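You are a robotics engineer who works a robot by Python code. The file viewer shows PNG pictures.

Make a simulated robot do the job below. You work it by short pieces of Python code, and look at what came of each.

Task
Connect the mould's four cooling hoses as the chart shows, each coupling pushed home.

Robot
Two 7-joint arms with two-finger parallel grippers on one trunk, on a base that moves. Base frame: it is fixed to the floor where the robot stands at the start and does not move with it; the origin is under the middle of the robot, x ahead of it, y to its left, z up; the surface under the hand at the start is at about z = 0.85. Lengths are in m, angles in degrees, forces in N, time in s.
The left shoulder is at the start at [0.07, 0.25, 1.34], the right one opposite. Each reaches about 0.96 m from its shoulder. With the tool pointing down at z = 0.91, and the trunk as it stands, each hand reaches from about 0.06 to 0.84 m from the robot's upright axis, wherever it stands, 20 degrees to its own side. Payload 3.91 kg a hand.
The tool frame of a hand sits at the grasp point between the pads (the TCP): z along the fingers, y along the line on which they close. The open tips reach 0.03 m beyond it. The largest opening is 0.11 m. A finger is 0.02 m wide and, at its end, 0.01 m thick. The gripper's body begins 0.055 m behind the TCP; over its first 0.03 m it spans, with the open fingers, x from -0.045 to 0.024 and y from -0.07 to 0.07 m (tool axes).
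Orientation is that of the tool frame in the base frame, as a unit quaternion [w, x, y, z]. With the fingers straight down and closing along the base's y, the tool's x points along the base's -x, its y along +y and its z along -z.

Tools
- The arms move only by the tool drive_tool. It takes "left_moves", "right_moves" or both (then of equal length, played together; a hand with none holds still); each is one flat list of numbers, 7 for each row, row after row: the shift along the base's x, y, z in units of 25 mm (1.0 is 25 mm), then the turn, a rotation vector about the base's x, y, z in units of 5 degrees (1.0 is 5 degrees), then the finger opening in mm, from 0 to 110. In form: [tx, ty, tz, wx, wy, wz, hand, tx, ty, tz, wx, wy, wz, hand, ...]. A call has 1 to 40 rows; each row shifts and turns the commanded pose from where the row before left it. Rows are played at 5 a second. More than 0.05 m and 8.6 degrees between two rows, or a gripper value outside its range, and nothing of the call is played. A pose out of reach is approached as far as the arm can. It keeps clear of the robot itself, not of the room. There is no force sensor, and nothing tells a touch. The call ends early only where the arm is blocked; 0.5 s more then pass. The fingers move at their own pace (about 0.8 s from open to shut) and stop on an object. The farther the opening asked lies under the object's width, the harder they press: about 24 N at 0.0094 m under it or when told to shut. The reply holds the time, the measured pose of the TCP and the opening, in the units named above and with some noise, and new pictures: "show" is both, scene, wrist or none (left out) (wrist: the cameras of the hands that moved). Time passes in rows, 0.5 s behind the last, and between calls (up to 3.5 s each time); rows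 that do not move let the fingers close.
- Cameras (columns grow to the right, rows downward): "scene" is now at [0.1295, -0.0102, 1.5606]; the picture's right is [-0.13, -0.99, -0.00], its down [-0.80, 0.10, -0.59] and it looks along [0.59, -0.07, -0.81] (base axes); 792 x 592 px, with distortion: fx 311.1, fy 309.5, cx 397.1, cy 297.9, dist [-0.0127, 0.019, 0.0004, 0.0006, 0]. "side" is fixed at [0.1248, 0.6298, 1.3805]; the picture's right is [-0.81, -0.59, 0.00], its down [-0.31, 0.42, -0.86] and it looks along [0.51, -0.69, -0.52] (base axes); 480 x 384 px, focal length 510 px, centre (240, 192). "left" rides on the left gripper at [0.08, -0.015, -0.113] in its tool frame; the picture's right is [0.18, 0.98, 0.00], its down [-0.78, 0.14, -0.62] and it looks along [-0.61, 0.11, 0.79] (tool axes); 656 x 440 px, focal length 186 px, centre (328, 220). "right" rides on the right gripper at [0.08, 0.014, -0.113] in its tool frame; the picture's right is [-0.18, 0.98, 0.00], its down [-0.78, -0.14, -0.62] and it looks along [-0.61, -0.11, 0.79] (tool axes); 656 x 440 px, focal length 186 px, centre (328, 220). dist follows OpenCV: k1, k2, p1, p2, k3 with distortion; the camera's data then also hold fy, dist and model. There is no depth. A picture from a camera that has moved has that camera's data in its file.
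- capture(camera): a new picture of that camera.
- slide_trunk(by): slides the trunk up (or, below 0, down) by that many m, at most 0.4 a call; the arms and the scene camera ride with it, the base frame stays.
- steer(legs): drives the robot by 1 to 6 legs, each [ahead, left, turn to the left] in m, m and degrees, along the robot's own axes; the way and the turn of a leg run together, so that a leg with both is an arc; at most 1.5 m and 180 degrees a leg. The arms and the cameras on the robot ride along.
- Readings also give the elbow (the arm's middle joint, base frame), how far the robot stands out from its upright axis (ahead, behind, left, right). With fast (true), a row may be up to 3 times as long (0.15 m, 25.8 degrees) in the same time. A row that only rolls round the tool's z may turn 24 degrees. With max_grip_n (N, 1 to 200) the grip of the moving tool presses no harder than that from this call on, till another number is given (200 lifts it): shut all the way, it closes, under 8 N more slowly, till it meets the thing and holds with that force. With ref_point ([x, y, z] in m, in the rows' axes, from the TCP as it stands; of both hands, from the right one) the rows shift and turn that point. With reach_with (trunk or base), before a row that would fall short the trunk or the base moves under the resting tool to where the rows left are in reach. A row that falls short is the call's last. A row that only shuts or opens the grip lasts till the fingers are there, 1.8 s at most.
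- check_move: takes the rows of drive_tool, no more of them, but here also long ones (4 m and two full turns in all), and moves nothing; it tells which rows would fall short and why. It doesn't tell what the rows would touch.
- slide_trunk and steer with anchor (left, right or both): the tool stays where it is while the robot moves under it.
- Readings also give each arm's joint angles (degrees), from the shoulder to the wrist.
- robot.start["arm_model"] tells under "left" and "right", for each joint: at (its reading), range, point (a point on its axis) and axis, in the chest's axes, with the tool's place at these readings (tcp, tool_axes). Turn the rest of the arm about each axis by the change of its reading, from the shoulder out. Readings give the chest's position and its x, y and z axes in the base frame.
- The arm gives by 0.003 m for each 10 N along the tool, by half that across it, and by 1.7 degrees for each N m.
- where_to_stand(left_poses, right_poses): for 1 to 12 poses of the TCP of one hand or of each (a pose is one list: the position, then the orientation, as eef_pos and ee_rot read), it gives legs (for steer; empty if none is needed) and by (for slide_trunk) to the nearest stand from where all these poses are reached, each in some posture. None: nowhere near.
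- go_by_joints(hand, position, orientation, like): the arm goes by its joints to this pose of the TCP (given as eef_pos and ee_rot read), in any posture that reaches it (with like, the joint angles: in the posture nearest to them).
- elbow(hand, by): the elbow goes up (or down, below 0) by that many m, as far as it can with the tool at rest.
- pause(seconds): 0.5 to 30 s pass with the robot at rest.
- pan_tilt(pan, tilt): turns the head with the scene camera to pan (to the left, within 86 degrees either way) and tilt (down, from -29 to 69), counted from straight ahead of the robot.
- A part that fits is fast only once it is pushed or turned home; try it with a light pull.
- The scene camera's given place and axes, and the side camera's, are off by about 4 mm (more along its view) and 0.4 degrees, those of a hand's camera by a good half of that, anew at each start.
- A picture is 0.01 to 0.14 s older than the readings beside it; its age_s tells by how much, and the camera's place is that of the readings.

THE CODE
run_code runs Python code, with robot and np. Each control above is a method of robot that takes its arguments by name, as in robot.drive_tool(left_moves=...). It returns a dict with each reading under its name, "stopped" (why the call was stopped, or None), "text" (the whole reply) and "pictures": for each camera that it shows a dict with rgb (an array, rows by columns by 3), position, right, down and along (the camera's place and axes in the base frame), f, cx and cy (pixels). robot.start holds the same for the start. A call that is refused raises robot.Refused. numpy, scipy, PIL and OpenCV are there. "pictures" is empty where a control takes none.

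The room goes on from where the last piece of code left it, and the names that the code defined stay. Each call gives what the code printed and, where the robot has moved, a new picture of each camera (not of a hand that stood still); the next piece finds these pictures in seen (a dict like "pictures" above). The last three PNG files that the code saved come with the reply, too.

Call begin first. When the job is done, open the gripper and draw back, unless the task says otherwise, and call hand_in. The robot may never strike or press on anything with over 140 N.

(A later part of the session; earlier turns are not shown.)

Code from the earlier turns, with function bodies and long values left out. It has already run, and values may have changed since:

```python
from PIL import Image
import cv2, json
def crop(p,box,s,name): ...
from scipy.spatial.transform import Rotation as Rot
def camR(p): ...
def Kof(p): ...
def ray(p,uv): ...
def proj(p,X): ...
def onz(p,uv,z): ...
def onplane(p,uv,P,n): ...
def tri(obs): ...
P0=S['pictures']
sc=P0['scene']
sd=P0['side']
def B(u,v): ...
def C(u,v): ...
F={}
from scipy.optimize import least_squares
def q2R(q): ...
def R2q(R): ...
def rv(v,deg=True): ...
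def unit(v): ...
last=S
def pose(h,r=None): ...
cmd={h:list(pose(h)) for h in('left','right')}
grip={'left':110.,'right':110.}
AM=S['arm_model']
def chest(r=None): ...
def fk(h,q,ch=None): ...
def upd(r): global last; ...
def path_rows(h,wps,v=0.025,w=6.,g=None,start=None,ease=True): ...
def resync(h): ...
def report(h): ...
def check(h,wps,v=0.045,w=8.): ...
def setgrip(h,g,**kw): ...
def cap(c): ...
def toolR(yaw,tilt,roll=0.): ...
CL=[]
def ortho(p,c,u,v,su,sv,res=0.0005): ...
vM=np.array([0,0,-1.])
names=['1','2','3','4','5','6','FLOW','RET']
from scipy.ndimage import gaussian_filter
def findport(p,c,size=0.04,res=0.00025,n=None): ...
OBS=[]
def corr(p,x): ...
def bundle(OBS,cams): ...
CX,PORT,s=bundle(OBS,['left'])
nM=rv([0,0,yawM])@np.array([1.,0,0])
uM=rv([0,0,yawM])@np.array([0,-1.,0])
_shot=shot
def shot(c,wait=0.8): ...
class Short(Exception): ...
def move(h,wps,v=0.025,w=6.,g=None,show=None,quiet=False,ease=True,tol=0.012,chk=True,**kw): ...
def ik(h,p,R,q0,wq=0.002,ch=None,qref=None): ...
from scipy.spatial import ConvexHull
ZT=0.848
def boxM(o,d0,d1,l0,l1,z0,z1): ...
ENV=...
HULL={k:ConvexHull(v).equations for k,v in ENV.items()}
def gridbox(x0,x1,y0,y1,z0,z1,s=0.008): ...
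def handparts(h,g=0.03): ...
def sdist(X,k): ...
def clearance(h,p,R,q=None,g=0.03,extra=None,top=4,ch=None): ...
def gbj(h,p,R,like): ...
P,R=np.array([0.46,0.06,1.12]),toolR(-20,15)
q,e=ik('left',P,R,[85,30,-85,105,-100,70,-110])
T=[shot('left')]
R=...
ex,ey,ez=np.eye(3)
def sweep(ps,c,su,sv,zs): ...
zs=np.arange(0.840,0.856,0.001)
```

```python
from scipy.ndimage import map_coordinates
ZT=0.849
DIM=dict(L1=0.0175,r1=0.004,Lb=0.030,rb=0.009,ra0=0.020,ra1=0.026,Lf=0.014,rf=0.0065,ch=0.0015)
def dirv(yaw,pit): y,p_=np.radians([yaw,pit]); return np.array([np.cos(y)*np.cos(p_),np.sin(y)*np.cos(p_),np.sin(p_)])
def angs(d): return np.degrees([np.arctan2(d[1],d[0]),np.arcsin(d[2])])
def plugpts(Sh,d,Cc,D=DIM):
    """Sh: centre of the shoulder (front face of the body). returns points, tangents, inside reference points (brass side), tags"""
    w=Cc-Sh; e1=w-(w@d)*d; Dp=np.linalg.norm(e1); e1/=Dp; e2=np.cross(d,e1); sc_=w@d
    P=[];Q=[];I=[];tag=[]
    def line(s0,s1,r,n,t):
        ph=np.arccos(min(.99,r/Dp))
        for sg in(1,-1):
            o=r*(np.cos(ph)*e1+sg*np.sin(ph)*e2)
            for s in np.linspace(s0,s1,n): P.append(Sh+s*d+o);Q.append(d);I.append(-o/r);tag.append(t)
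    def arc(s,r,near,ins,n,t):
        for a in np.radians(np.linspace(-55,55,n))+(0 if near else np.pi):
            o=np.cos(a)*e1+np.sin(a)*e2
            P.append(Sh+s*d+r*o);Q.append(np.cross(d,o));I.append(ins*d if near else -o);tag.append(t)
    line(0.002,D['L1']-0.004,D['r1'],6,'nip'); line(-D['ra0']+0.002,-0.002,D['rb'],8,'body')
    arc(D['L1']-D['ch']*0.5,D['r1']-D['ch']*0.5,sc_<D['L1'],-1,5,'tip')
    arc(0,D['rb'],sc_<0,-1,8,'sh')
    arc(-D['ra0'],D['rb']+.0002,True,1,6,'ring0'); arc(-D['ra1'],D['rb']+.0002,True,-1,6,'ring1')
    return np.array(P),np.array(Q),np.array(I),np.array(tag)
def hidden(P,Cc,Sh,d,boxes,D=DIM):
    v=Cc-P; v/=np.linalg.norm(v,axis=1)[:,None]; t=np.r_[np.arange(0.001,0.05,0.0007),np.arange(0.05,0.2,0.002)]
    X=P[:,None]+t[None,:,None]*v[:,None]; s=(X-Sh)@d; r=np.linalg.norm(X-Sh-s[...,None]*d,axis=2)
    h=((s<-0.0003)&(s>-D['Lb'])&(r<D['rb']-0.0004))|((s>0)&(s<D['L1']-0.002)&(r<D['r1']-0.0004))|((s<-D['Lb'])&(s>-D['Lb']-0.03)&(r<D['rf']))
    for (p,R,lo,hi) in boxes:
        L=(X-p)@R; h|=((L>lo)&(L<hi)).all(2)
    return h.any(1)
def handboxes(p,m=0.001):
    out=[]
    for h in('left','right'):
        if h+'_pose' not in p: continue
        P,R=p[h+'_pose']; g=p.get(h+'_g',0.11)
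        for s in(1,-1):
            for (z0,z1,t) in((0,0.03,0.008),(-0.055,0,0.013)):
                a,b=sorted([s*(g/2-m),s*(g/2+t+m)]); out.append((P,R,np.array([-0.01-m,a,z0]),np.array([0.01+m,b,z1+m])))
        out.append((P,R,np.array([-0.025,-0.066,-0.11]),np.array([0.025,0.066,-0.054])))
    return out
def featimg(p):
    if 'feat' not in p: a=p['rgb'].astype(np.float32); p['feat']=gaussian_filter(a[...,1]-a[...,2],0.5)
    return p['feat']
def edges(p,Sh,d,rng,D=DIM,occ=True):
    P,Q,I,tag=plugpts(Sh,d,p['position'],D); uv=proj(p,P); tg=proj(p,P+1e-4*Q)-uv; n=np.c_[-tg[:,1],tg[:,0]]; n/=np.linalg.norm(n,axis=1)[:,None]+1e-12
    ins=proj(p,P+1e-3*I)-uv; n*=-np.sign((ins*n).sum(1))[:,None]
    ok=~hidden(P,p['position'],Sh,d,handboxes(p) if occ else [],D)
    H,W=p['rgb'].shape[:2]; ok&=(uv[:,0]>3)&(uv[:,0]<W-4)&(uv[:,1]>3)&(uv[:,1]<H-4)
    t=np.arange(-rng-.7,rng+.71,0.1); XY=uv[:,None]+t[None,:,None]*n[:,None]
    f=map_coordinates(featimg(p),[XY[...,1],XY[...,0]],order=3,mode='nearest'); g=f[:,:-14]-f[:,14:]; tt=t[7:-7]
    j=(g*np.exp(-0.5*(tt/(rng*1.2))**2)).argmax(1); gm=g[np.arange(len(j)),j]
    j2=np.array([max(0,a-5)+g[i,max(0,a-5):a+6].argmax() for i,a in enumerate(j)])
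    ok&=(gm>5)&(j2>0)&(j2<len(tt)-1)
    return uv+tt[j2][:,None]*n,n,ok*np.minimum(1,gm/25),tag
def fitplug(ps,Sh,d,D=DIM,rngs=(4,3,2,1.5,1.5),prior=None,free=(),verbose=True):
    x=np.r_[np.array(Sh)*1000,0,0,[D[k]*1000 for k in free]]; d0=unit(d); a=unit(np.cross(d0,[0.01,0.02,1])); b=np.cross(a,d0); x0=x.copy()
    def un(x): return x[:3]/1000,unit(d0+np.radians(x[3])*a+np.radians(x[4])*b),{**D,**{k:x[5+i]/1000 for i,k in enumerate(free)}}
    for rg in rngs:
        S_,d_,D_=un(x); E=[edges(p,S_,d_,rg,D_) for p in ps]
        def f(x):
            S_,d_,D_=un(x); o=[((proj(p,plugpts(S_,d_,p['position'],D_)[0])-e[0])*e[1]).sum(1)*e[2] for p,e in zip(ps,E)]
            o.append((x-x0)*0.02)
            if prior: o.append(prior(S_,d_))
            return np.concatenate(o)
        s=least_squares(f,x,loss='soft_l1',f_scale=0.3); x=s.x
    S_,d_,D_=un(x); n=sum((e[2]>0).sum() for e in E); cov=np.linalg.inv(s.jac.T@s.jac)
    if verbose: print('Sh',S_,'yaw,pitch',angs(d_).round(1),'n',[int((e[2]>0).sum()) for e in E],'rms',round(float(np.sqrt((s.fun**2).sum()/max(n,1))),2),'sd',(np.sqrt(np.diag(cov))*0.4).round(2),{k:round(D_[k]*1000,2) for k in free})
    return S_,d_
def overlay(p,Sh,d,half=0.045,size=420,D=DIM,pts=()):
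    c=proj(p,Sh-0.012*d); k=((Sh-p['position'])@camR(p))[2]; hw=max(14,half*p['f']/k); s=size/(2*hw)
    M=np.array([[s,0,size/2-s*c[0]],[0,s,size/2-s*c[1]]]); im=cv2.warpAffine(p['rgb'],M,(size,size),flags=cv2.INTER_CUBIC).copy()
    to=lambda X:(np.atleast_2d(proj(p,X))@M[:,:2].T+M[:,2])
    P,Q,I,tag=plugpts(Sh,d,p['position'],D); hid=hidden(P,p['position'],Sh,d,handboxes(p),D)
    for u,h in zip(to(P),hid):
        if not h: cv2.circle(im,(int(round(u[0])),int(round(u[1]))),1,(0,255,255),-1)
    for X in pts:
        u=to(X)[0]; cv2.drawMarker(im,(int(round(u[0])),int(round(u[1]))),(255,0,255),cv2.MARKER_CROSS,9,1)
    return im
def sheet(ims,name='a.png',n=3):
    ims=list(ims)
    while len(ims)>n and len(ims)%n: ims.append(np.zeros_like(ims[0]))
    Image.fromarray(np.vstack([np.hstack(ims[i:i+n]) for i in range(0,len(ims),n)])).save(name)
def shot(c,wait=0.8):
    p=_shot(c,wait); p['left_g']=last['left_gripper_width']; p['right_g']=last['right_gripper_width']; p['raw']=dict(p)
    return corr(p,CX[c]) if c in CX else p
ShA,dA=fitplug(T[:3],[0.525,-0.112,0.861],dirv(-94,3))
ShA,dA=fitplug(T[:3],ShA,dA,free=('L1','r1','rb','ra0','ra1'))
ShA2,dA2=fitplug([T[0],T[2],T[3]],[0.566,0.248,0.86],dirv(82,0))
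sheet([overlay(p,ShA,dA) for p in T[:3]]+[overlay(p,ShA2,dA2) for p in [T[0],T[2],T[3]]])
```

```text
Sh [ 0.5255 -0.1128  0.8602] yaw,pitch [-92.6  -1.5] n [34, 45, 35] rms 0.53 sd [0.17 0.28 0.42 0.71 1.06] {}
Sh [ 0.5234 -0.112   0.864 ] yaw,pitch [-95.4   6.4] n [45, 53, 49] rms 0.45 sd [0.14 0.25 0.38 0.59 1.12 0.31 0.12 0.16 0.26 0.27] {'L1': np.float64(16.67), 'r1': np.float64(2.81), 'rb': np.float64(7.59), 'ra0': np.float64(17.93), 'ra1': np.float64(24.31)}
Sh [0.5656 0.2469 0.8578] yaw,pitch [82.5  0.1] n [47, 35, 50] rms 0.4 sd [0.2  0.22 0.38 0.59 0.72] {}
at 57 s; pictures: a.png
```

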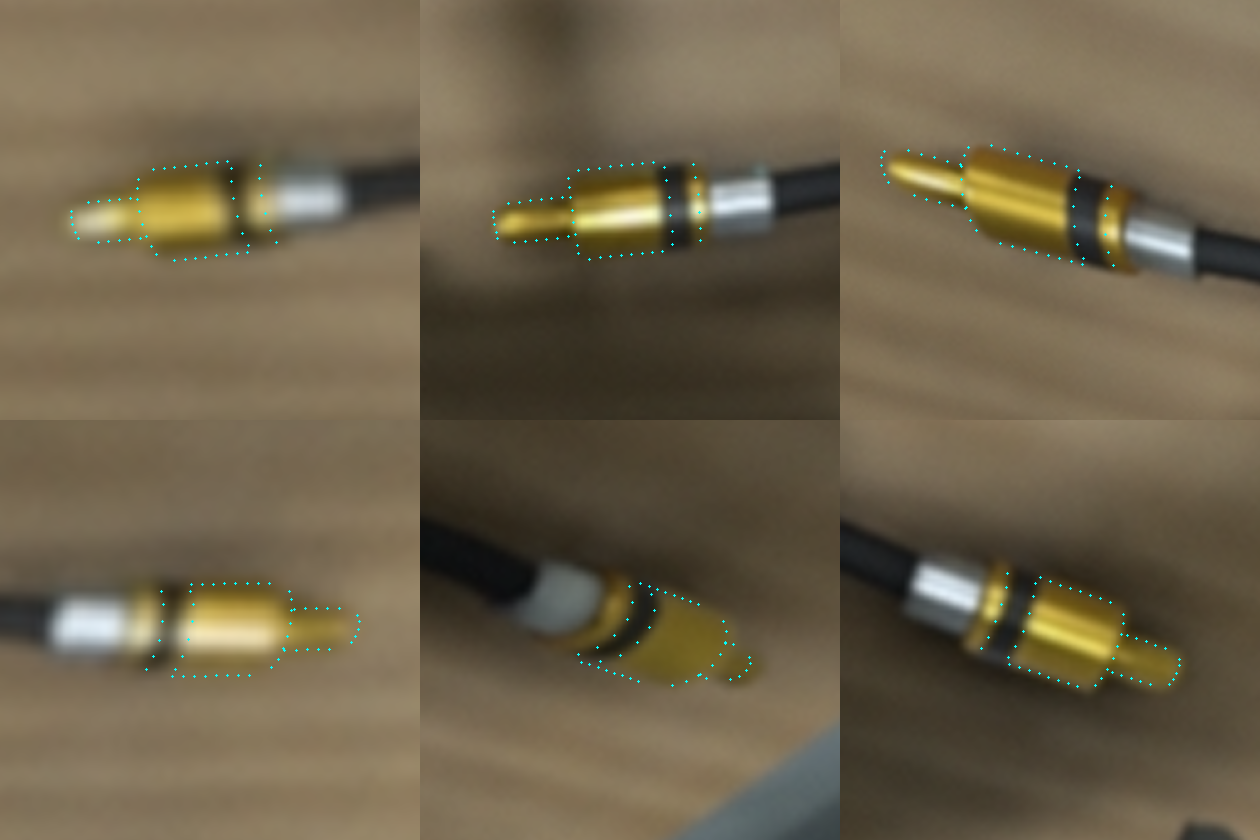

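```python
def simulate(h,wps,g=None,extra=None,q=None,start=None,v=0.03,w=10,verbose=True,ignore=()):
    if isinstance(wps,tuple): wps=[wps]
    p0,R0=start or cmd[h]; q=np.array(last[h+'_joint angles'] if q is None else q,float); g=grip[h]/1000 if g is None else g; worst=(1e9,)
    for p1,R1 in wps:
        p1=p0 if p1 is None else np.array(p1,float); R1=R0 if R1 is None else R1
        r=Rot.from_matrix(R1@R0.T).as_rotvec(); n=max(1,int(np.ceil(max(np.linalg.norm(p1-p0)/v,np.degrees(np.linalg.norm(r))/w)))); best={}; emax=0
        for a in np.arange(1,n+1)/n:
            p=p0+a*(p1-p0); R=Rot.from_rotvec(a*r).as_matrix()@R0; q,e=ik(h,p,R,q); emax=max(emax,e)
            for c in clearance(h,p,R,q,g,extra,top=6):
                if c[1:] not in ignore and c[0]<best.get(c[1:],1e9): best[c[1:]]=c[0]
        b=sorted((v_,k) for k,v_ in best.items())[:3]; worst=min(worst,b[0])
        if verbose: print('  sim',p1.round(3),'q',q.round(0),'ikerr',round(emax,2),b)
        p0,R0=p1,R1
    return worst[0],q
def smove(h,wps,margin=15,extra=None,ignore=(),**kw):
    c,q=simulate(h,wps,extra=extra,ignore=ignore,verbose=False)
    if c<margin: simulate(h,wps,extra=extra,ignore=ignore); raise Short('clearance %.1f'%c)
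    r=move(h,wps,**kw)
    if not kw.get('quiet'): print('   planned clearance',c,'now',clearance(h,*pose(h),last[h+'_joint angles'],last[h+'_gripper_width'],extra,top=2))
    return r
smove('left',[(np.array([0.50,0.30,1.10]),toolR(0,15)),(np.array([0.48,0.32,1.28]),toolR(0,30))])
RV=[((0.50,-0.10,1.20),toolR(0,20)),((0.60,-0.04,1.08),toolR(0,25)),((0.62,0.02,1.03),toolR(-10,35)),((0.64,0.07,1.05),toolR(10,50)),((0.62,0.04,1.04),toolR(25,30)),((0.63,-0.08,1.10),toolR(0,10))]
simulate('right',RV)
```

```text
left pos [0.4802 0.32   1.2794] err mm [ 0.2  0.  -0.6] deg [-0.3  -0.02 -0.2 ] grip 0.1097 q [101.9, 74.5, -82.8, 134.3, -100.6, 85.7, -120.2]
   planned clearance 83.9 now [(228.9, 'fing', 'manifold'), (261.2, 'fing', 'plateL')]
  sim [ 0.5 -0.1  1.2] q [  74.   32.  -66.  124. -114.  109.  -99.] ikerr 0.0 [(58.3, ('fing', 'board')), (70.7, ('fing', 'support')), (98.9, ('bump', 'support'))]
  sim [ 0.6  -0.04  1.08] q [  67.   24.  -76.  105. -133.   92. -106.] ikerr 0.0 [(53.1, ('fore', 'board')), (66.7, ('fore', 'support')), (79.6, ('fing', 'plateL'))]
  sim [0.62 0.02 1.03] q [  64.   13.  -82.   95. -150.   92.  -92.] ikerr 0.0 [(44.2, ('fore', 'board')), (61.4, ('fore', 'support')), (66.9, ('fing', 'manifold'))]
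  sim [0.64 0.07 1.05] q [  67.   13.  -88.   96. -161.   76. -100.] ikerr 0.0 [(35.8, ('fing', 'plateL')), (38.3, ('fing', 'mould')), (46.5, ('fore', 'board'))]
  sim [0.62 0.04 1.04] q [  71.   19.  -86.   96. -133.   72. -124.] ikerr 0.0 [(31.9, ('fing', 'plateL')), (40.9, ('fing', 'mould')), (42.0, ('fore', 'board'))]
  sim [ 0.63 -0.08  1.1 ] q [  76.   26.  -78.   94. -112.   92. -115.] ikerr 0.0 [(41.3, ('fore', 'board')), (41.5, ('fing', 'plateL')), (43.0, ('fore', 'support'))]
at 61 s; pictures: scene, left, side
```

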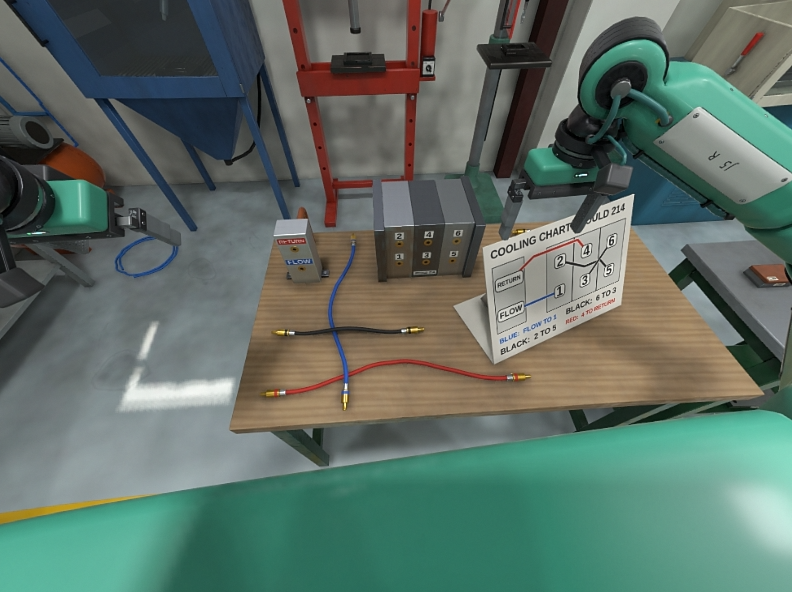

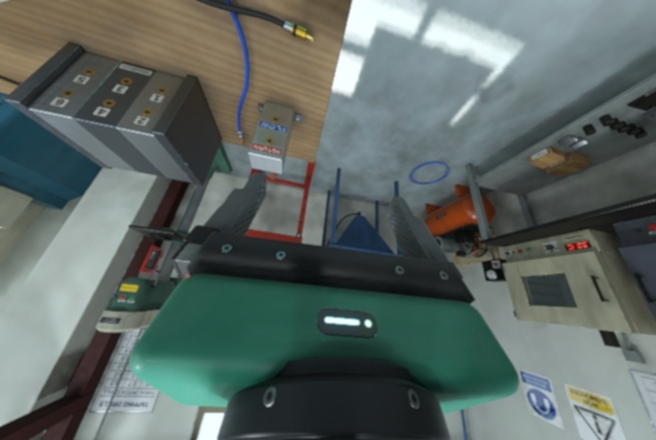

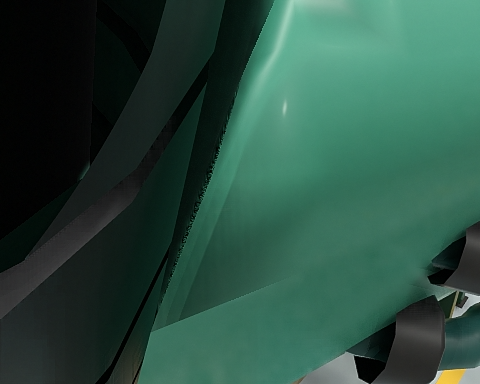

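```python
print(last['left_elbow'])
smove('left',[(np.array([0.60,0.28,1.30]),toolR(0,30))]); print(last['left_elbow'])
ims=[]
for pan,tilt in [(85,15),(-80,55),(-50,40),(80,60)]:
    r=upd(robot.pan_tilt(pan=pan,tilt=tilt)); p=r['pictures']['scene']; im=p['rgb'].copy()
    if pan==85: u=proj(p,sd['position']); cv2.circle(im,(int(u[0]),int(u[1])),12,(255,0,0),1)
    ims.append(im)
sheet(ims,n=2)
r=upd(robot.pan_tilt(pan=-7,tilt=53.6))
```

```text
[0.1901, 0.6315, 1.3689]
left pos [0.6004 0.281  1.2999] err mm [ 0.4  1.  -0.1] deg [-0.16  0.09 -0.28] grip 0.1097 q [101.9, 58.1, -85.0, 114.7, -103.0, 84.3, -123.2]
   planned clearance 217.0 now [(228.7, 'fing', 'manifold'), (236.6, 'fing', 'plateL')]
[0.2906, 0.5815, 1.3912]
at 74 s; pictures: scene, left, side, a.png
```

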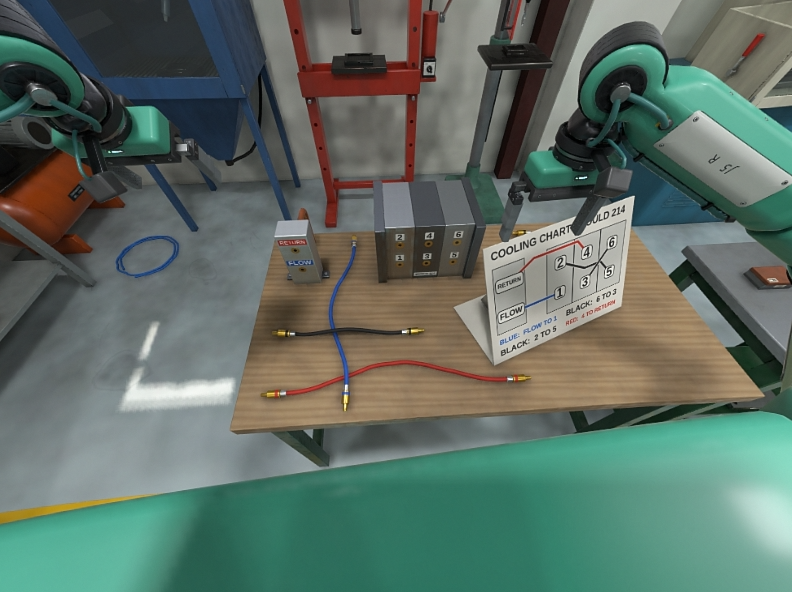

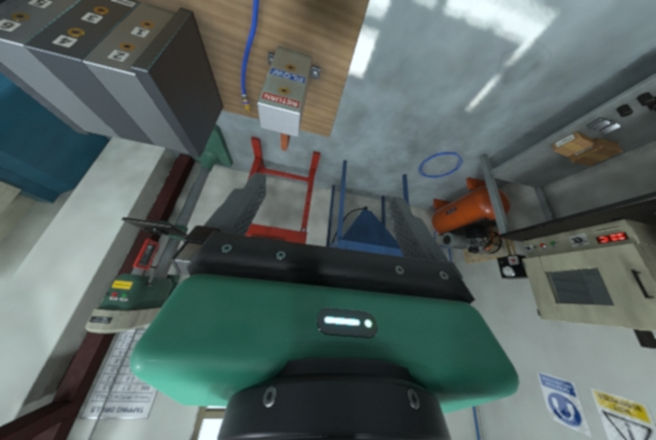

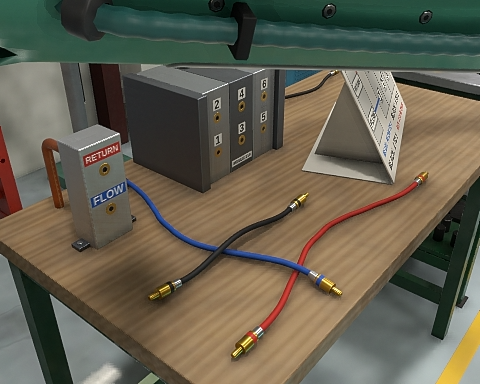

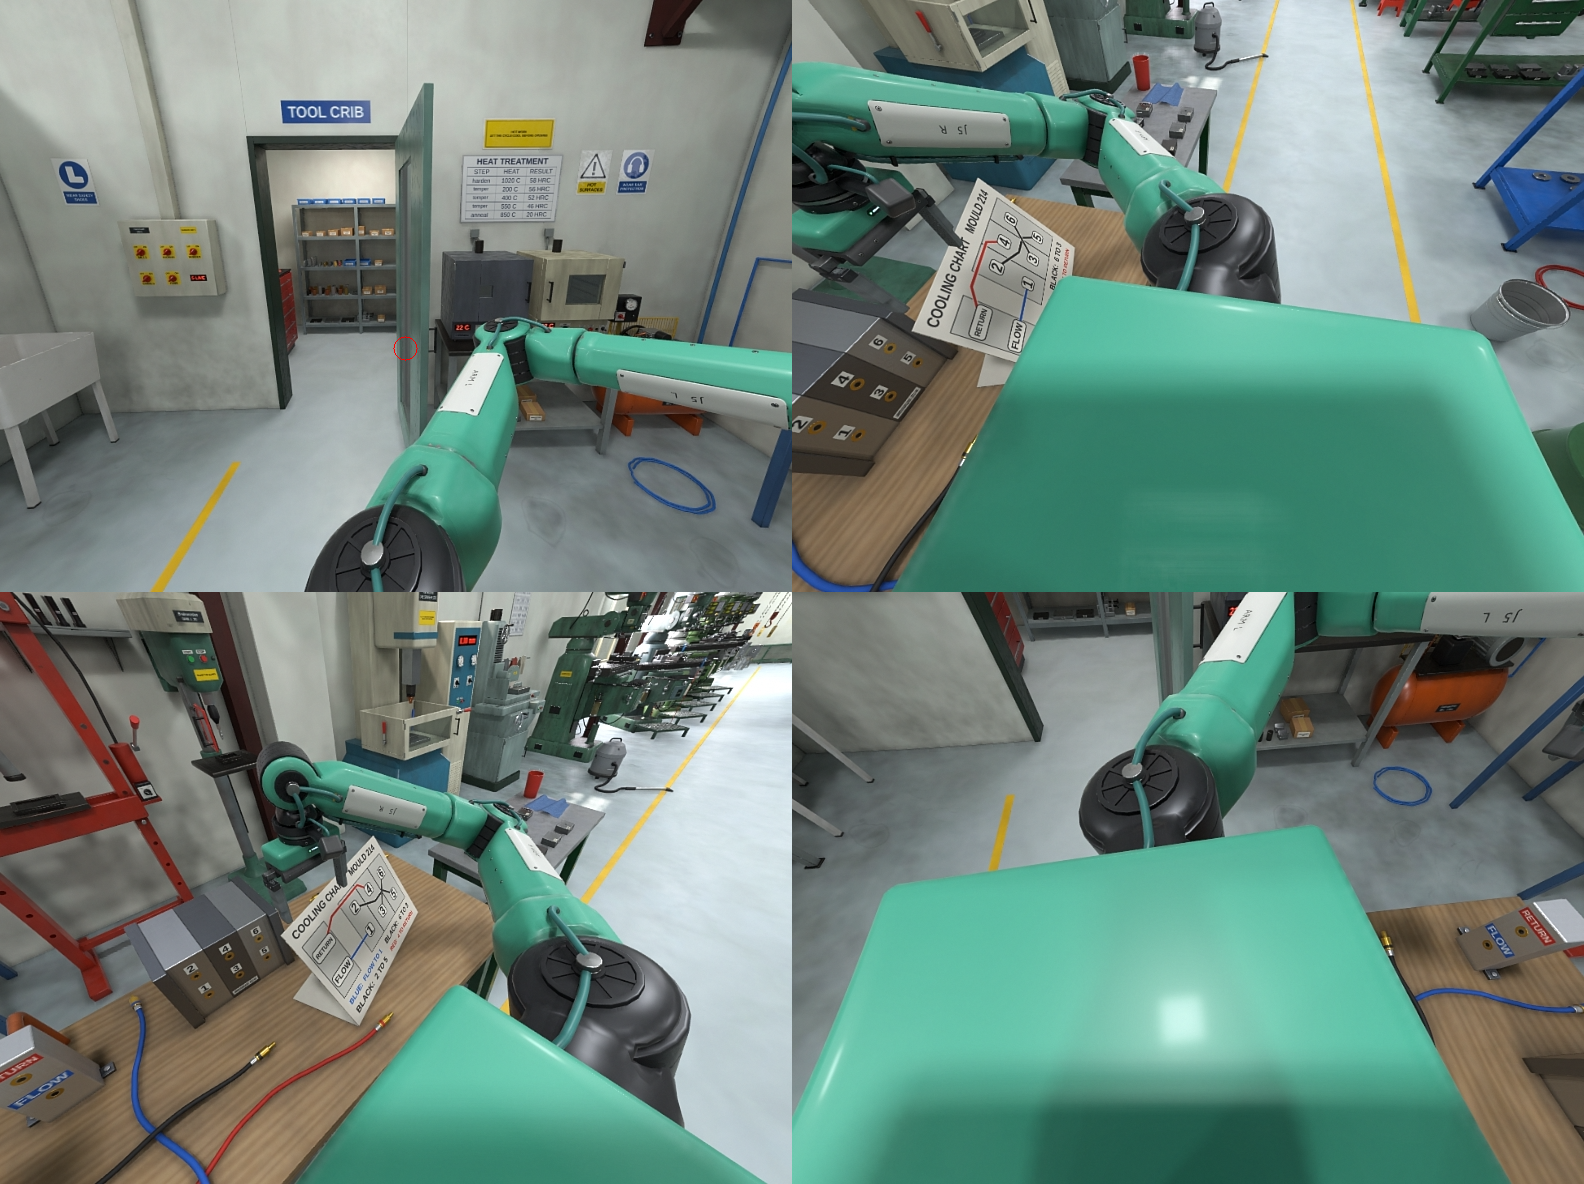

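```python
CR=[]
for i,(pos,R) in enumerate(RV):
    smove('right',(np.array(pos),R),margin=25)
    if i: CR.append(shot('right',1.0))
Image.fromarray(np.vstack([np.hstack([ortho(p,PORT[k],uM,vM,0.05,0.05,0.0004) for k in names]) for p in CR])).save('a.png')
```

```text
right pos [ 0.4972 -0.0994  1.2016] err mm [-2.8  0.6  1.6] deg [ 0.11 -0.28  0.02] grip 0.1099 q [84.0, 35.1, -77.1, 125.6, -109.2, 99.7, -93.5]
   planned clearance 58.3 now [(80.8, 'fing', 'board'), (110.2, 'fing', 'support')]
right pos [ 0.597  -0.038   1.0804] err mm [-3.   2.   0.4] deg [-0.4   0.04 -0.32] grip 0.1099 q [76.2, 24.8, -87.1, 105.6, -127.7, 86.8, -98.8]
   planned clearance 66.9 now [(70.5, 'fore', 'board'), (71.7, 'fore', 'support')]
right pos [0.6183 0.0222 1.033 ] err mm [-1.7  2.2  3. ] deg [-0.24 -0.03  0.06] grip 0.1099 q [72.6, 13.5, -92.5, 96.0, -142.9, 88.4, -84.5]
   planned clearance 48.9 now [(51.1, 'fore', 'board'), (63.4, 'fore', 'support')]
right pos [0.638  0.0703 1.049 ] err mm [-2.   0.3 -1. ] deg [-0.19 -0.01 -0.09] grip 0.1099 q [75.2, 12.6, -98.6, 97.2, -157.3, 74.0, -90.9]
   planned clearance 35.8 now [(36.6, 'fing', 'plateL'), (40.1, 'fing', 'mould')]
right pos [0.6172 0.0414 1.0421] err mm [-2.8  1.4  2.1] deg [-0.02  0.07 -0.  ] grip 0.1099 q [79.8, 18.3, -97.8, 97.7, -128.5, 65.2, -115.8]
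   planned clearance 31.9 now [(42.5, 'fing', 'plateL'), (51.5, 'fing', 'mould')]
right pos [ 0.6276 -0.0794  1.1013] err mm [-2.4  0.6  1.3] deg [ 0.01 -0.21 -0.11] grip 0.1099 q [85.4, 27.4, -91.9, 95.4, -104.2, 82.6, -110.7]
   planned clearance 41.5 now [(49.8, 'fore', 'support'), (63.6, 'fing', 'plateL')]
at 91 s; pictures: scene, right, side, a.png
```

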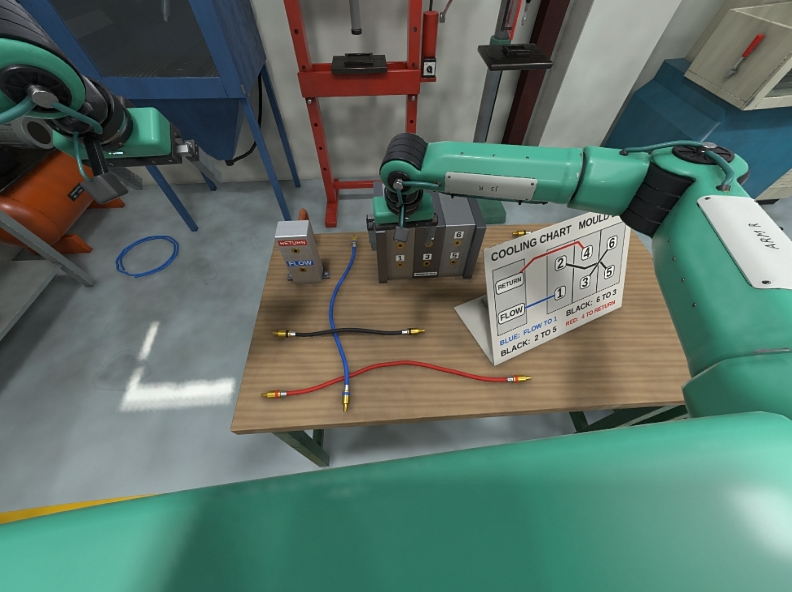

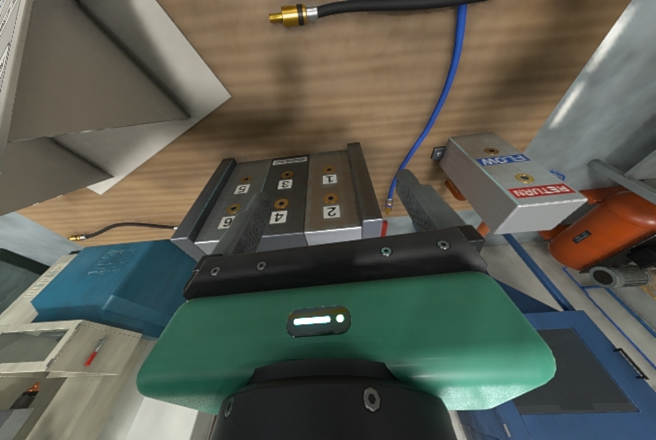

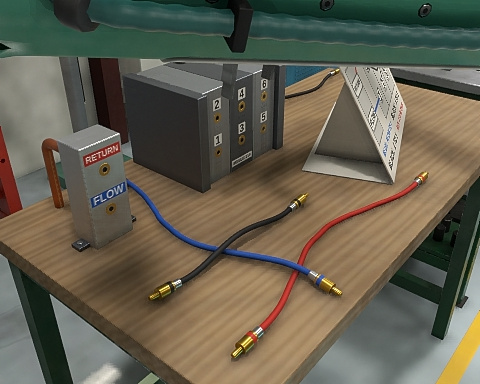

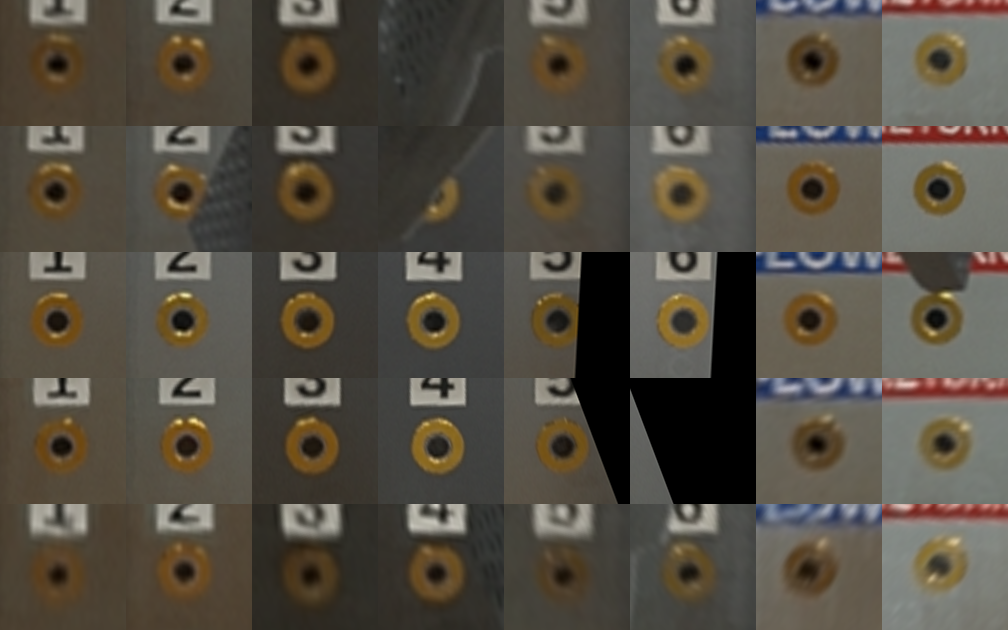

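```python
skipR={(0,'4'),(1,'4'),(1,'2'),(2,'5'),(2,'RET')}
OBS=[o for o in OBS if o[0] is not CL[0] and o[0]['cam']=='left']
for i,p in enumerate(CR):
    for k in names:
        if (i,k) in skipR: continue
        o=findport(p,PORT[k])
        if o and o[1]>0.8: OBS.append((p,k,o[0]))
sd['cam']='side'; sc['cam']='scene'
for p in (sd,sc):
    for k in names:
        o=findport(p,F[k])
        if o and o[1]>0.7: OBS.append((p,k,o[0]))
CX,PORT,s=bundle(OBS,['left','right','side','scene'])
for k in CX: print(k,CX[k])
for k in names: print(k,PORT[k])
r=s.fun[:2*len(OBS)].reshape(-1,2)
for c in CX: print(c,np.sqrt((r[[o[0]['cam']==c for o in OBS]]**2).mean()))
PP=np.array([PORT[k] for k in names]); a=np.polyfit(PP[:,1],PP[:,0],1); print('yaw',-np.degrees(np.arctan(a[0])),(np.polyval(a,PP[:,1])-PP[:,0])*1000)
def recal(p):
    q=dict(p.get('raw',p)); q.pop('feat',None); o=corr(q,CX[q['cam']]); o['raw']=q; return o
def featimg(p):
    if 'feat' not in p:
        a=p['rgb'].astype(np.float32); p['feat']=gaussian_filter((a[...,1]-a[...,2])/(a[...,1]+a[...,2]+60)*220,0.4)
    return p['feat']
T=[recal(p) for p in T]; CR=[recal(p) for p in CR]; sdc=recal(sd); scc=recal(sc)
ps=[T[1],T[2],CR[4],sdc]
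ShA,dA=fitplug(ps,ShA,dA,free=('L1','r1','rb','ra0','ra1'))
ShA,dA=fitplug(ps,ShA,dA)
fitplug([T[0],T[2],T[3],sdc],ShA2,dA2,free=('L1','r1','rb','ra0','ra1'))
sheet([overlay(p,ShA,dA,size=500) for p in ps],n=2)
```

```text
rms px 0.29842360615466196
left [ 0.      0.0002 -0.0024  0.0044 -0.0018 -0.0069]
right [-0.0008  0.0009  0.0002 -0.0025 -0.0027 -0.0049]
side [-0.0007 -0.0012  0.0005  0.0001 -0.0029  0.0056]
scene [ 0.0003  0.0004  0.0018 -0.0043  0.0015  0.0048]
1 [ 0.712  -0.0896  0.9157]
2 [ 0.7119 -0.0897  0.9908]
3 [ 0.7075 -0.1644  0.9157]
4 [ 0.7073 -0.1643  0.9909]
5 [ 0.7026 -0.239   0.9157]
6 [ 0.7028 -0.239   0.9906]
FLOW [0.7287 0.1793 0.9152]
RET [0.7287 0.1791 0.9903]
left 0.27147208459661154
right 0.3894721933875109
side 0.05721071770490062
scene 0.07140974666872782
yaw -3.5595075481157568 [-0.0318  0.131  -0.1203  0.0052  0.0987 -0.0679  0.01   -0.0249]
Sh [ 0.525  -0.1124  0.8629] yaw,pitch [-96.3   6.9] n [50, 49, 51, 42] rms 0.44 sd [0.07 0.2  0.25 0.39 0.98 0.26 0.07 0.09 0.24 0.24] {'L1': np.float64(16.86), 'r1': np.float64(3.49), 'rb': np.float64(7.89), 'ra0': np.float64(18.45), 'ra1': np.float64(23.37)}
Sh [ 0.5253 -0.1118  0.8625] yaw,pitch [-94.3  -0.7] n [45, 37, 40, 37] rms 0.66 sd [0.1  0.17 0.34 0.4  0.57] {}
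Sh [0.5644 0.2453 0.8619] yaw,pitch [83.9  7.5] n [39, 42, 49, 45] rms 0.48 sd [0.13 0.27 0.19 0.52 0.78 0.41 0.13 0.13 0.34 0.36] {'L1': np.float64(15.54), 'r1': np.float64(3.29), 'rb': np.float64(7.48), 'ra0': np.float64(18.04), 'ra1': np.float64(22.17)}
at 91 s; pictures: a.png
```

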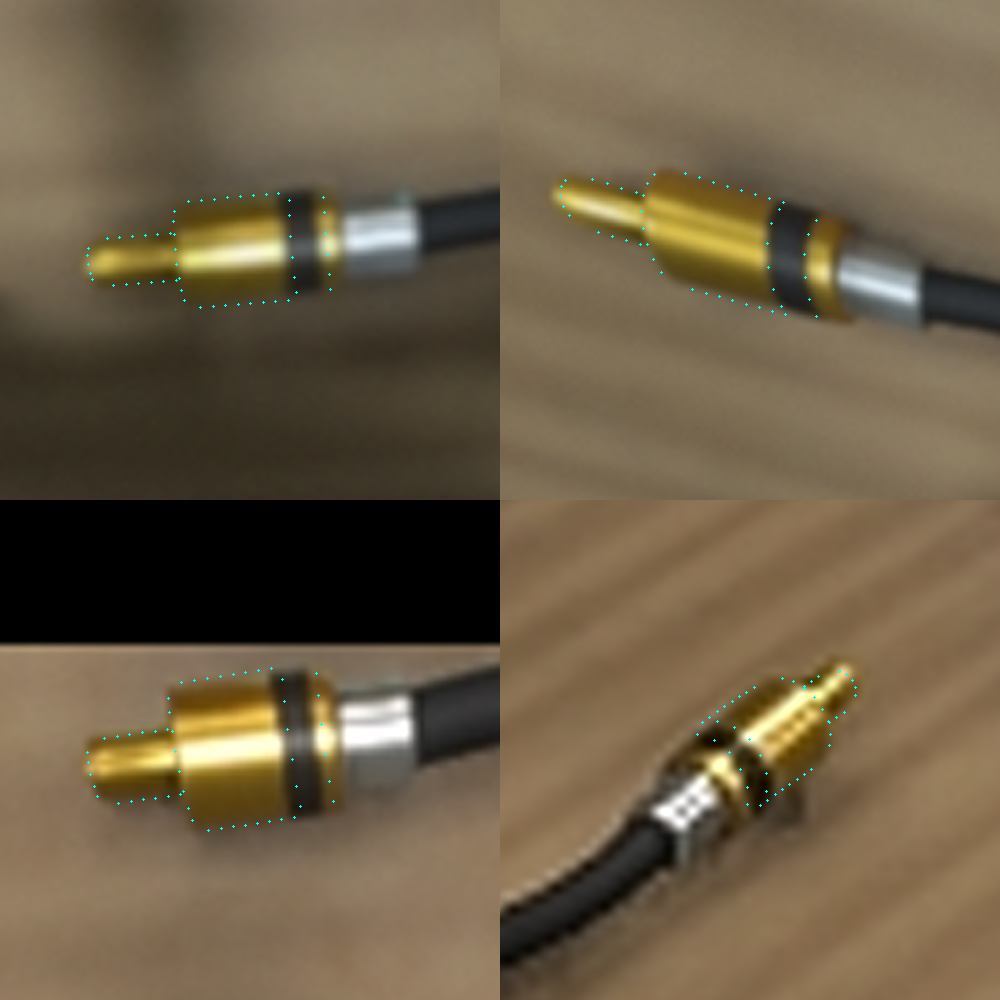

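```python
DIM.update(L1=0.017,r1=0.0035,rb=0.008,ra0=0.0183,ra1=0.0237,Lb=0.028,rf=0.006)
yawM=-3.56
nM=rv([0,0,yawM])@np.array([1.,0,0]); uM=rv([0,0,yawM])@np.array([0,-1.,0])
P0['left']['cam']='left'
smove('right',[(np.array([0.62,-0.10,1.20]),toolR(0,20)),(np.array([0.72,-0.45,1.25]),toolR(-10,15))],margin=25)
pB=shot('right')
Image.fromarray(np.vstack([ortho(p,[0.84,-0.67,0.858],-ey,-ex,0.48,0.14,0.0004) for p in [pB,CR[4],recal(P0['left'])]]+[ortho(T[0],[0.53,0.06,0.858],-ey,-ex,0.48,0.14,0.0004)])).save('a.png')
```

```text
right pos [ 0.717  -0.4482  1.2508] err mm [-3.   1.8  0.8] deg [ 0.17 -0.14 -0.16] grip 0.1099 q [94.9, 54.0, -83.5, 76.7, -97.7, 87.9, -147.6]
   planned clearance 56.9 now [(106.6, 'fore', 'support'), (110.6, 'cam', 'support')]
at 97 s; pictures: scene, right, side, a.png
```

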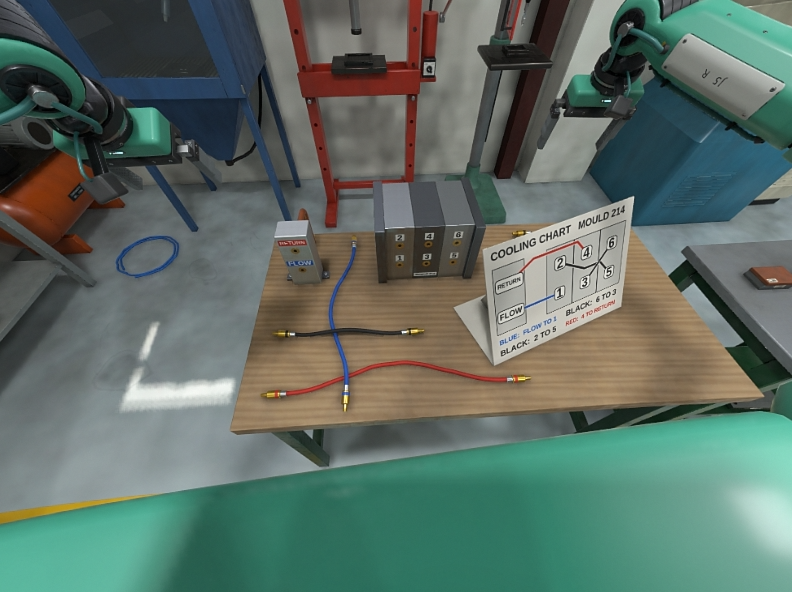

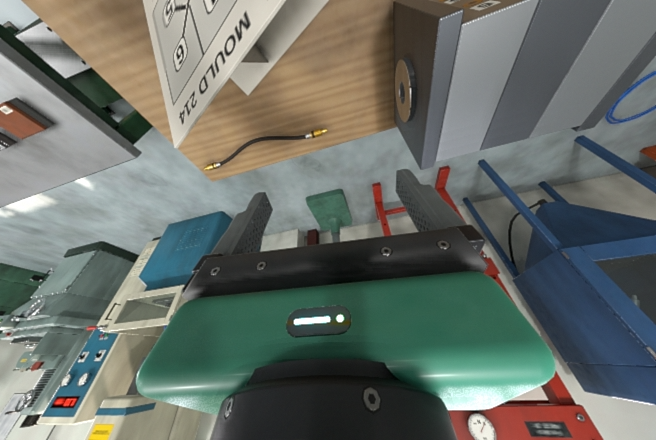

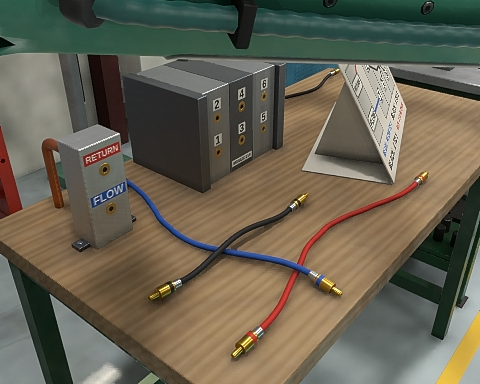

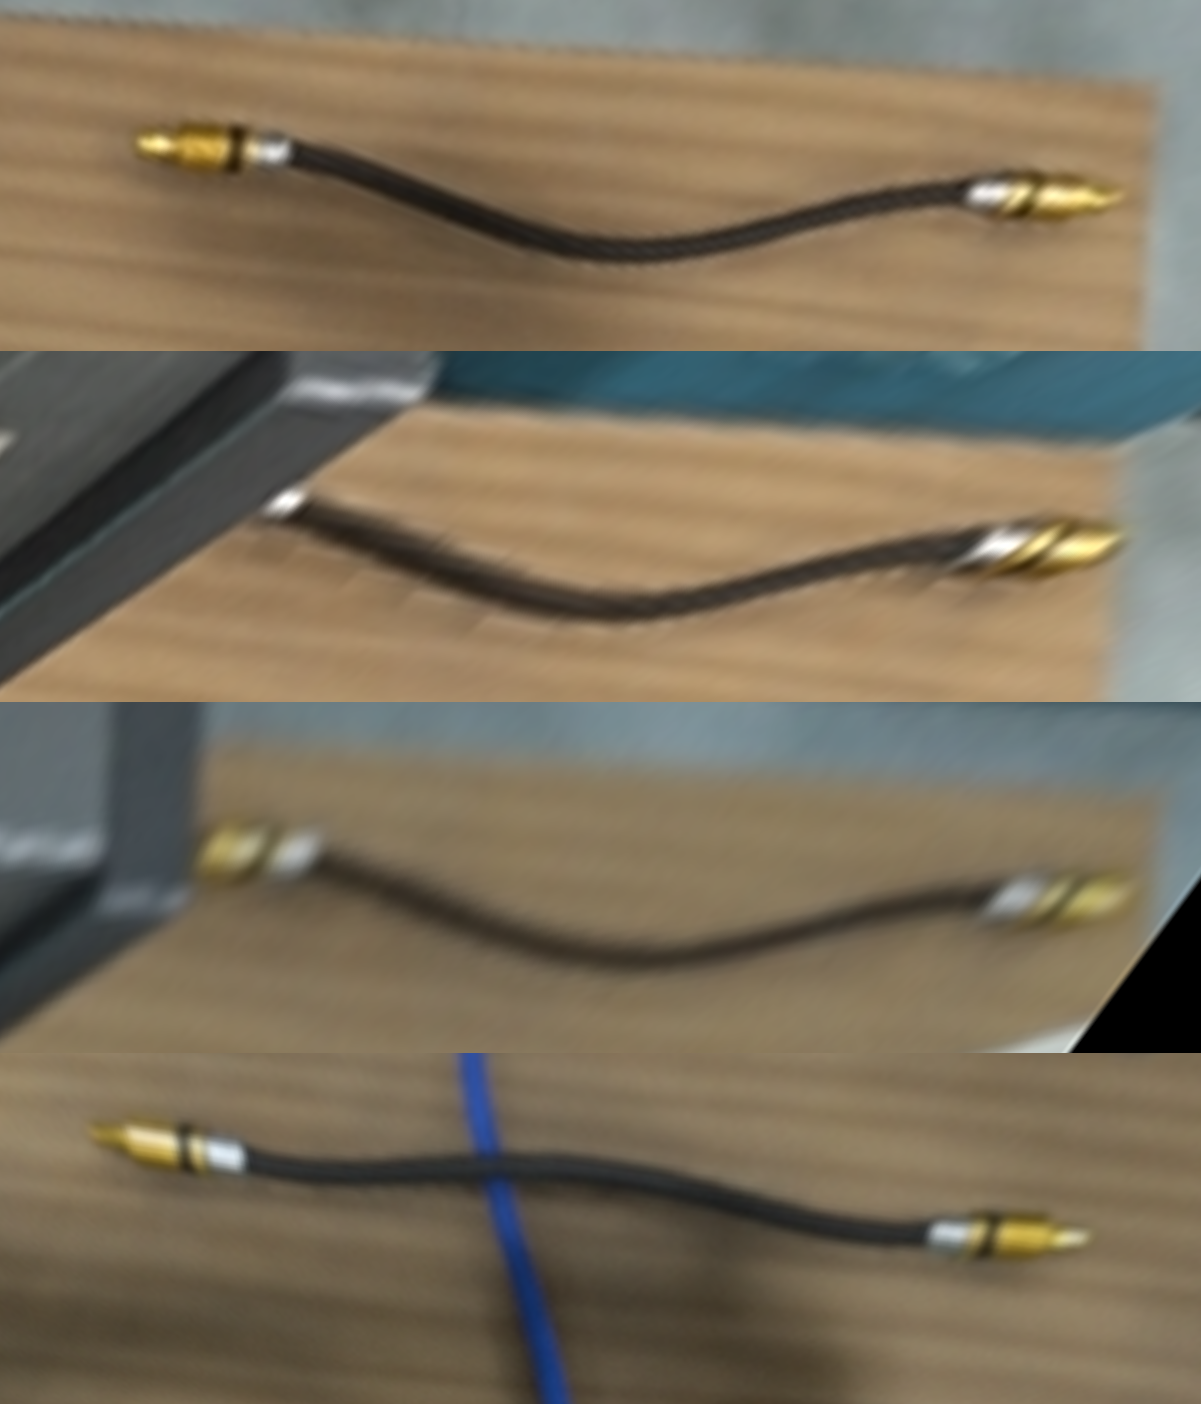

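```python
ENV['mould']=boxM(PORT['3'],0,0.22,-0.137,0.137,ZT,1.048)
ENV['plateL']=boxM(PORT['3'],-0.009,0.23,0.112,0.138,ZT,1.053); ENV['plateR']=boxM(PORT['3'],-0.009,0.23,-0.138,-0.112,ZT,1.053)
ENV['manifold']=boxM(PORT['FLOW'],0,0.062,-0.039,0.039,ZT,1.04)
HULL={k:ConvexHull(v).equations for k,v in ENV.items()}
def inhand(tilt,depth=0.007,back=0.021):
    """shoulder point and axis of the plug in the tool frame; the fingertip's low corner lies 'depth' under the axis, 'back' behind the shoulder"""
    t=np.radians(tilt); d=np.array([-np.cos(t),0,np.sin(t)]); up=np.array([-np.sin(t),0,-np.cos(t)])
    return np.array([0.01,0,0.03])+depth*up+back*d, d
def handfor(Sh,yaw,tilt,roll=0,pitch=0,**kw):
    R=rv([0,0,yaw])@rv([0,-pitch,0])@toolR(0,tilt,roll); s,d=inhand(tilt,**kw); return np.array(Sh)-R@s,R
for k in ['5','6']:
  for tilt in (10,20,25,30,35,40):
    if k=='5' and tilt<25: continue
    for roll in (0,15,30,45,60):
        o=[]
        for back in(0,0.03):
            p,R=handfor(PORT[k]-back*nM,yawM,tilt,roll)
            o+=[c for c in clearance('left',p,R,g=0.03,top=8) if c[1:]!=('fing','mould')][:2]
        print(k,tilt,roll,sorted(o)[:3])
# refine the chart's corners with the calibrated cameras
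sheet([np.array(Image.fromarray(p['rgb'])) for p in [CR[0],CR[1],recal(CL[1]),recal(CL[4])]],'b.png',2)
ims=[]
for p in [CR[0],CR[4],recal(CL[4]),T[1]]:
    im=cv2.resize(p['rgb'],None,fx=1.2,fy=1.2)
    for k in('board','support'):
        for X in ENV[k]:
            if ((X-p['position'])@camR(p))[2]>0.02:
                u=proj(p,X)*1.2; cv2.circle(im,(int(u[0]),int(u[1])),3,(255,0,0) if k=='board' else (0,255,0),1)
    ims.append(im)
sheet(ims,'b.png',2)
```

```text
5 25 0 [(-44.3, 'wrist', 'board'), (-20.0, 'wrist', 'board'), (-2.6, 'cam', 'board')]
5 25 15 [(-1.7, 'wrist', 'board'), (-0.9, 'wrist', 'board'), (8.1, 'bump', 'mould')]
5 25 30 [(8.1, 'bump', 'mould'), (13.8, 'fing', 'plateR'), (24.1, 'fing', 'plateR')]
5 25 45 [(8.1, 'bump', 'mould'), (16.0, 'fing', 'plateR'), (24.1, 'fing', 'plateR')]
5 25 60 [(8.1, 'bump', 'mould'), (19.7, 'fing', 'plateR'), (27.0, 'fing', 'plateR')]
5 30 0 [(-43.7, 'wrist', 'board'), (-30.1, 'wrist', 'board'), (-9.2, 'wrist', 'support')]
5 30 15 [(-7.7, 'wrist', 'board'), (2.3, 'wrist', 'board'), (13.2, 'fing', 'plateR')]
5 30 30 [(13.8, 'fing', 'plateR'), (17.1, 'bump', 'mould'), (24.9, 'fing', 'plateR')]
5 30 45 [(16.0, 'fing', 'plateR'), (17.1, 'bump', 'mould'), (24.9, 'fing', 'plateR')]
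5 30 60 [(17.1, 'bump', 'mould'), (19.7, 'fing', 'plateR'), (28.3, 'fing', 'plateR')]
5 35 0 [(-38.8, 'wrist', 'board'), (-37.6, 'wrist', 'board'), (-7.5, 'wrist', 'support')]
5 35 15 [(-4.4, 'wrist', 'board'), (5.6, 'wrist', 'board'), (13.2, 'fing', 'plateR')]
5 35 30 [(13.8, 'fing', 'plateR'), (25.8, 'fing', 'plateR'), (26.1, 'bump', 'mould')]
5 35 45 [(16.0, 'fing', 'plateR'), (25.8, 'fing', 'plateR'), (26.1, 'bump', 'mould')]
5 35 60 [(19.7, 'fing', 'plateR'), (26.1, 'bump', 'mould'), (29.6, 'fing', 'plateR')]
5 40 0 [(-42.7, 'wrist', 'board'), (-31.9, 'wrist', 'board'), (-13.1, 'wrist', 'support')]
5 40 15 [(-1.7, 'wrist', 'board'), (6.0, 'body', 'support'), (8.4, 'wrist', 'board')]
5 40 30 [(13.8, 'fing', 'plateR'), (22.0, 'body', 'support'), (23.6, 'cam', 'board')]
5 40 45 [(16.0, 'fing', 'plateR'), (26.9, 'fing', 'plateR'), (34.3, 'cam', 'board')]
5 40 60 [(19.7, 'fing', 'plateR'), (30.7, 'fing', 'plateR'), (35.0, 'bump', 'mould')]
6 10 0 [(-2.7, 'cam', 'board'), (0.8, 'cam', 'board'), (8.3, 'fing', 'plateR')]
6 10 15 [(5.3, 'body', 'mould'), (7.1, 'cam', 'board'), (8.6, 'cam', 'board')]
6 10 30 [(1.9, 'bump', 'mould'), (2.3, 'body', 'mould'), (12.0, 'bump', 'mould')]
6 10 45 [(-16.2, 'bump', 'mould'), (2.3, 'body', 'mould'), (12.0, 'bump', 'mould')]
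6 10 60 [(-18.0, 'bump', 'mould'), (-8.7, 'wrist', 'plateL'), (12.0, 'bump', 'mould')]
6 20 0 [(-2.6, 'cam', 'board'), (-2.0, 'cam', 'board'), (6.9, 'body', 'board')]
6 20 15 [(3.8, 'cam', 'board'), (9.3, 'cam', 'board'), (13.3, 'fing', 'plateR')]
6 20 30 [(6.6, 'bump', 'mould'), (13.9, 'fing', 'plateR'), (21.9, 'body', 'board')]
6 20 45 [(-0.9, 'bump', 'mould'), (16.1, 'fing', 'plateR'), (23.3, 'fing', 'plateR')]
6 20 60 [(-0.9, 'bump', 'mould'), (18.2, 'body', 'mould'), (25.7, 'fing', 'plateR')]
6 25 0 [(-2.9, 'cam', 'board'), (-2.5, 'cam', 'board'), (1.1, 'body', 'board')]
6 25 15 [(4.1, 'cam', 'board'), (5.8, 'body', 'board'), (9.7, 'cam', 'board')]
6 25 30 [(10.0, 'bump', 'mould'), (13.7, 'body', 'board'), (13.9, 'fing', 'plateR')]
6 25 45 [(8.0, 'bump', 'mould'), (16.1, 'fing', 'plateR'), (23.9, 'fing', 'plateR')]
6 25 60 [(8.0, 'bump', 'mould'), (19.7, 'fing', 'plateR'), (27.1, 'fing', 'plateR')]
6 30 0 [(-2.9, 'cam', 'board'), (-2.8, 'cam', 'board'), (-2.6, 'body', 'board')]
6 30 15 [(-1.3, 'body', 'board'), (3.8, 'cam', 'board'), (6.8, 'wrist', 'board')]
6 30 30 [(6.2, 'body', 'board'), (13.9, 'fing', 'plateR'), (16.9, 'bump', 'mould')]
6 30 45 [(16.1, 'fing', 'plateR'), (16.9, 'bump', 'mould'), (23.4, 'body', 'board')]
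6 30 60 [(16.9, 'bump', 'mould'), (19.7, 'fing', 'plateR'), (28.4, 'fing', 'plateR')]
6 35 0 [(-6.2, 'wrist', 'board'), (-4.1, 'wrist', 'support'), (-3.1, 'cam', 'board')]
6 35 15 [(-2.8, 'body', 'board'), (1.4, 'wrist', 'board'), (2.9, 'cam', 'board')]
6 35 30 [(0.4, 'body', 'board'), (13.9, 'fing', 'plateR'), (16.5, 'cam', 'board')]
6 35 45 [(16.1, 'fing', 'plateR'), (20.2, 'body', 'board'), (25.7, 'fing', 'plateR')]
6 35 60 [(19.7, 'fing', 'plateR'), (25.9, 'bump', 'mould'), (29.7, 'fing', 'plateR')]
6 40 0 [(-12.6, 'wrist', 'board'), (-3.2, 'cam', 'board'), (-3.2, 'flange', 'board')]
6 40 15 [(-3.2, 'body', 'board'), (-1.8, 'wrist', 'board'), (0.8, 'flange', 'board')]
6 40 30 [(-2.0, 'body', 'board'), (12.8, 'cam', 'board'), (13.9, 'fing', 'plateR')]
6 40 45 [(14.8, 'body', 'board'), (16.1, 'fing', 'plateR'), (23.4, 'cam', 'board')]
6 40 60 [(19.7, 'fing', 'plateR'), (30.6, 'fing', 'plateR'), (31.8, 'body', 'board')]
at 97 s; pictures: b.png
```

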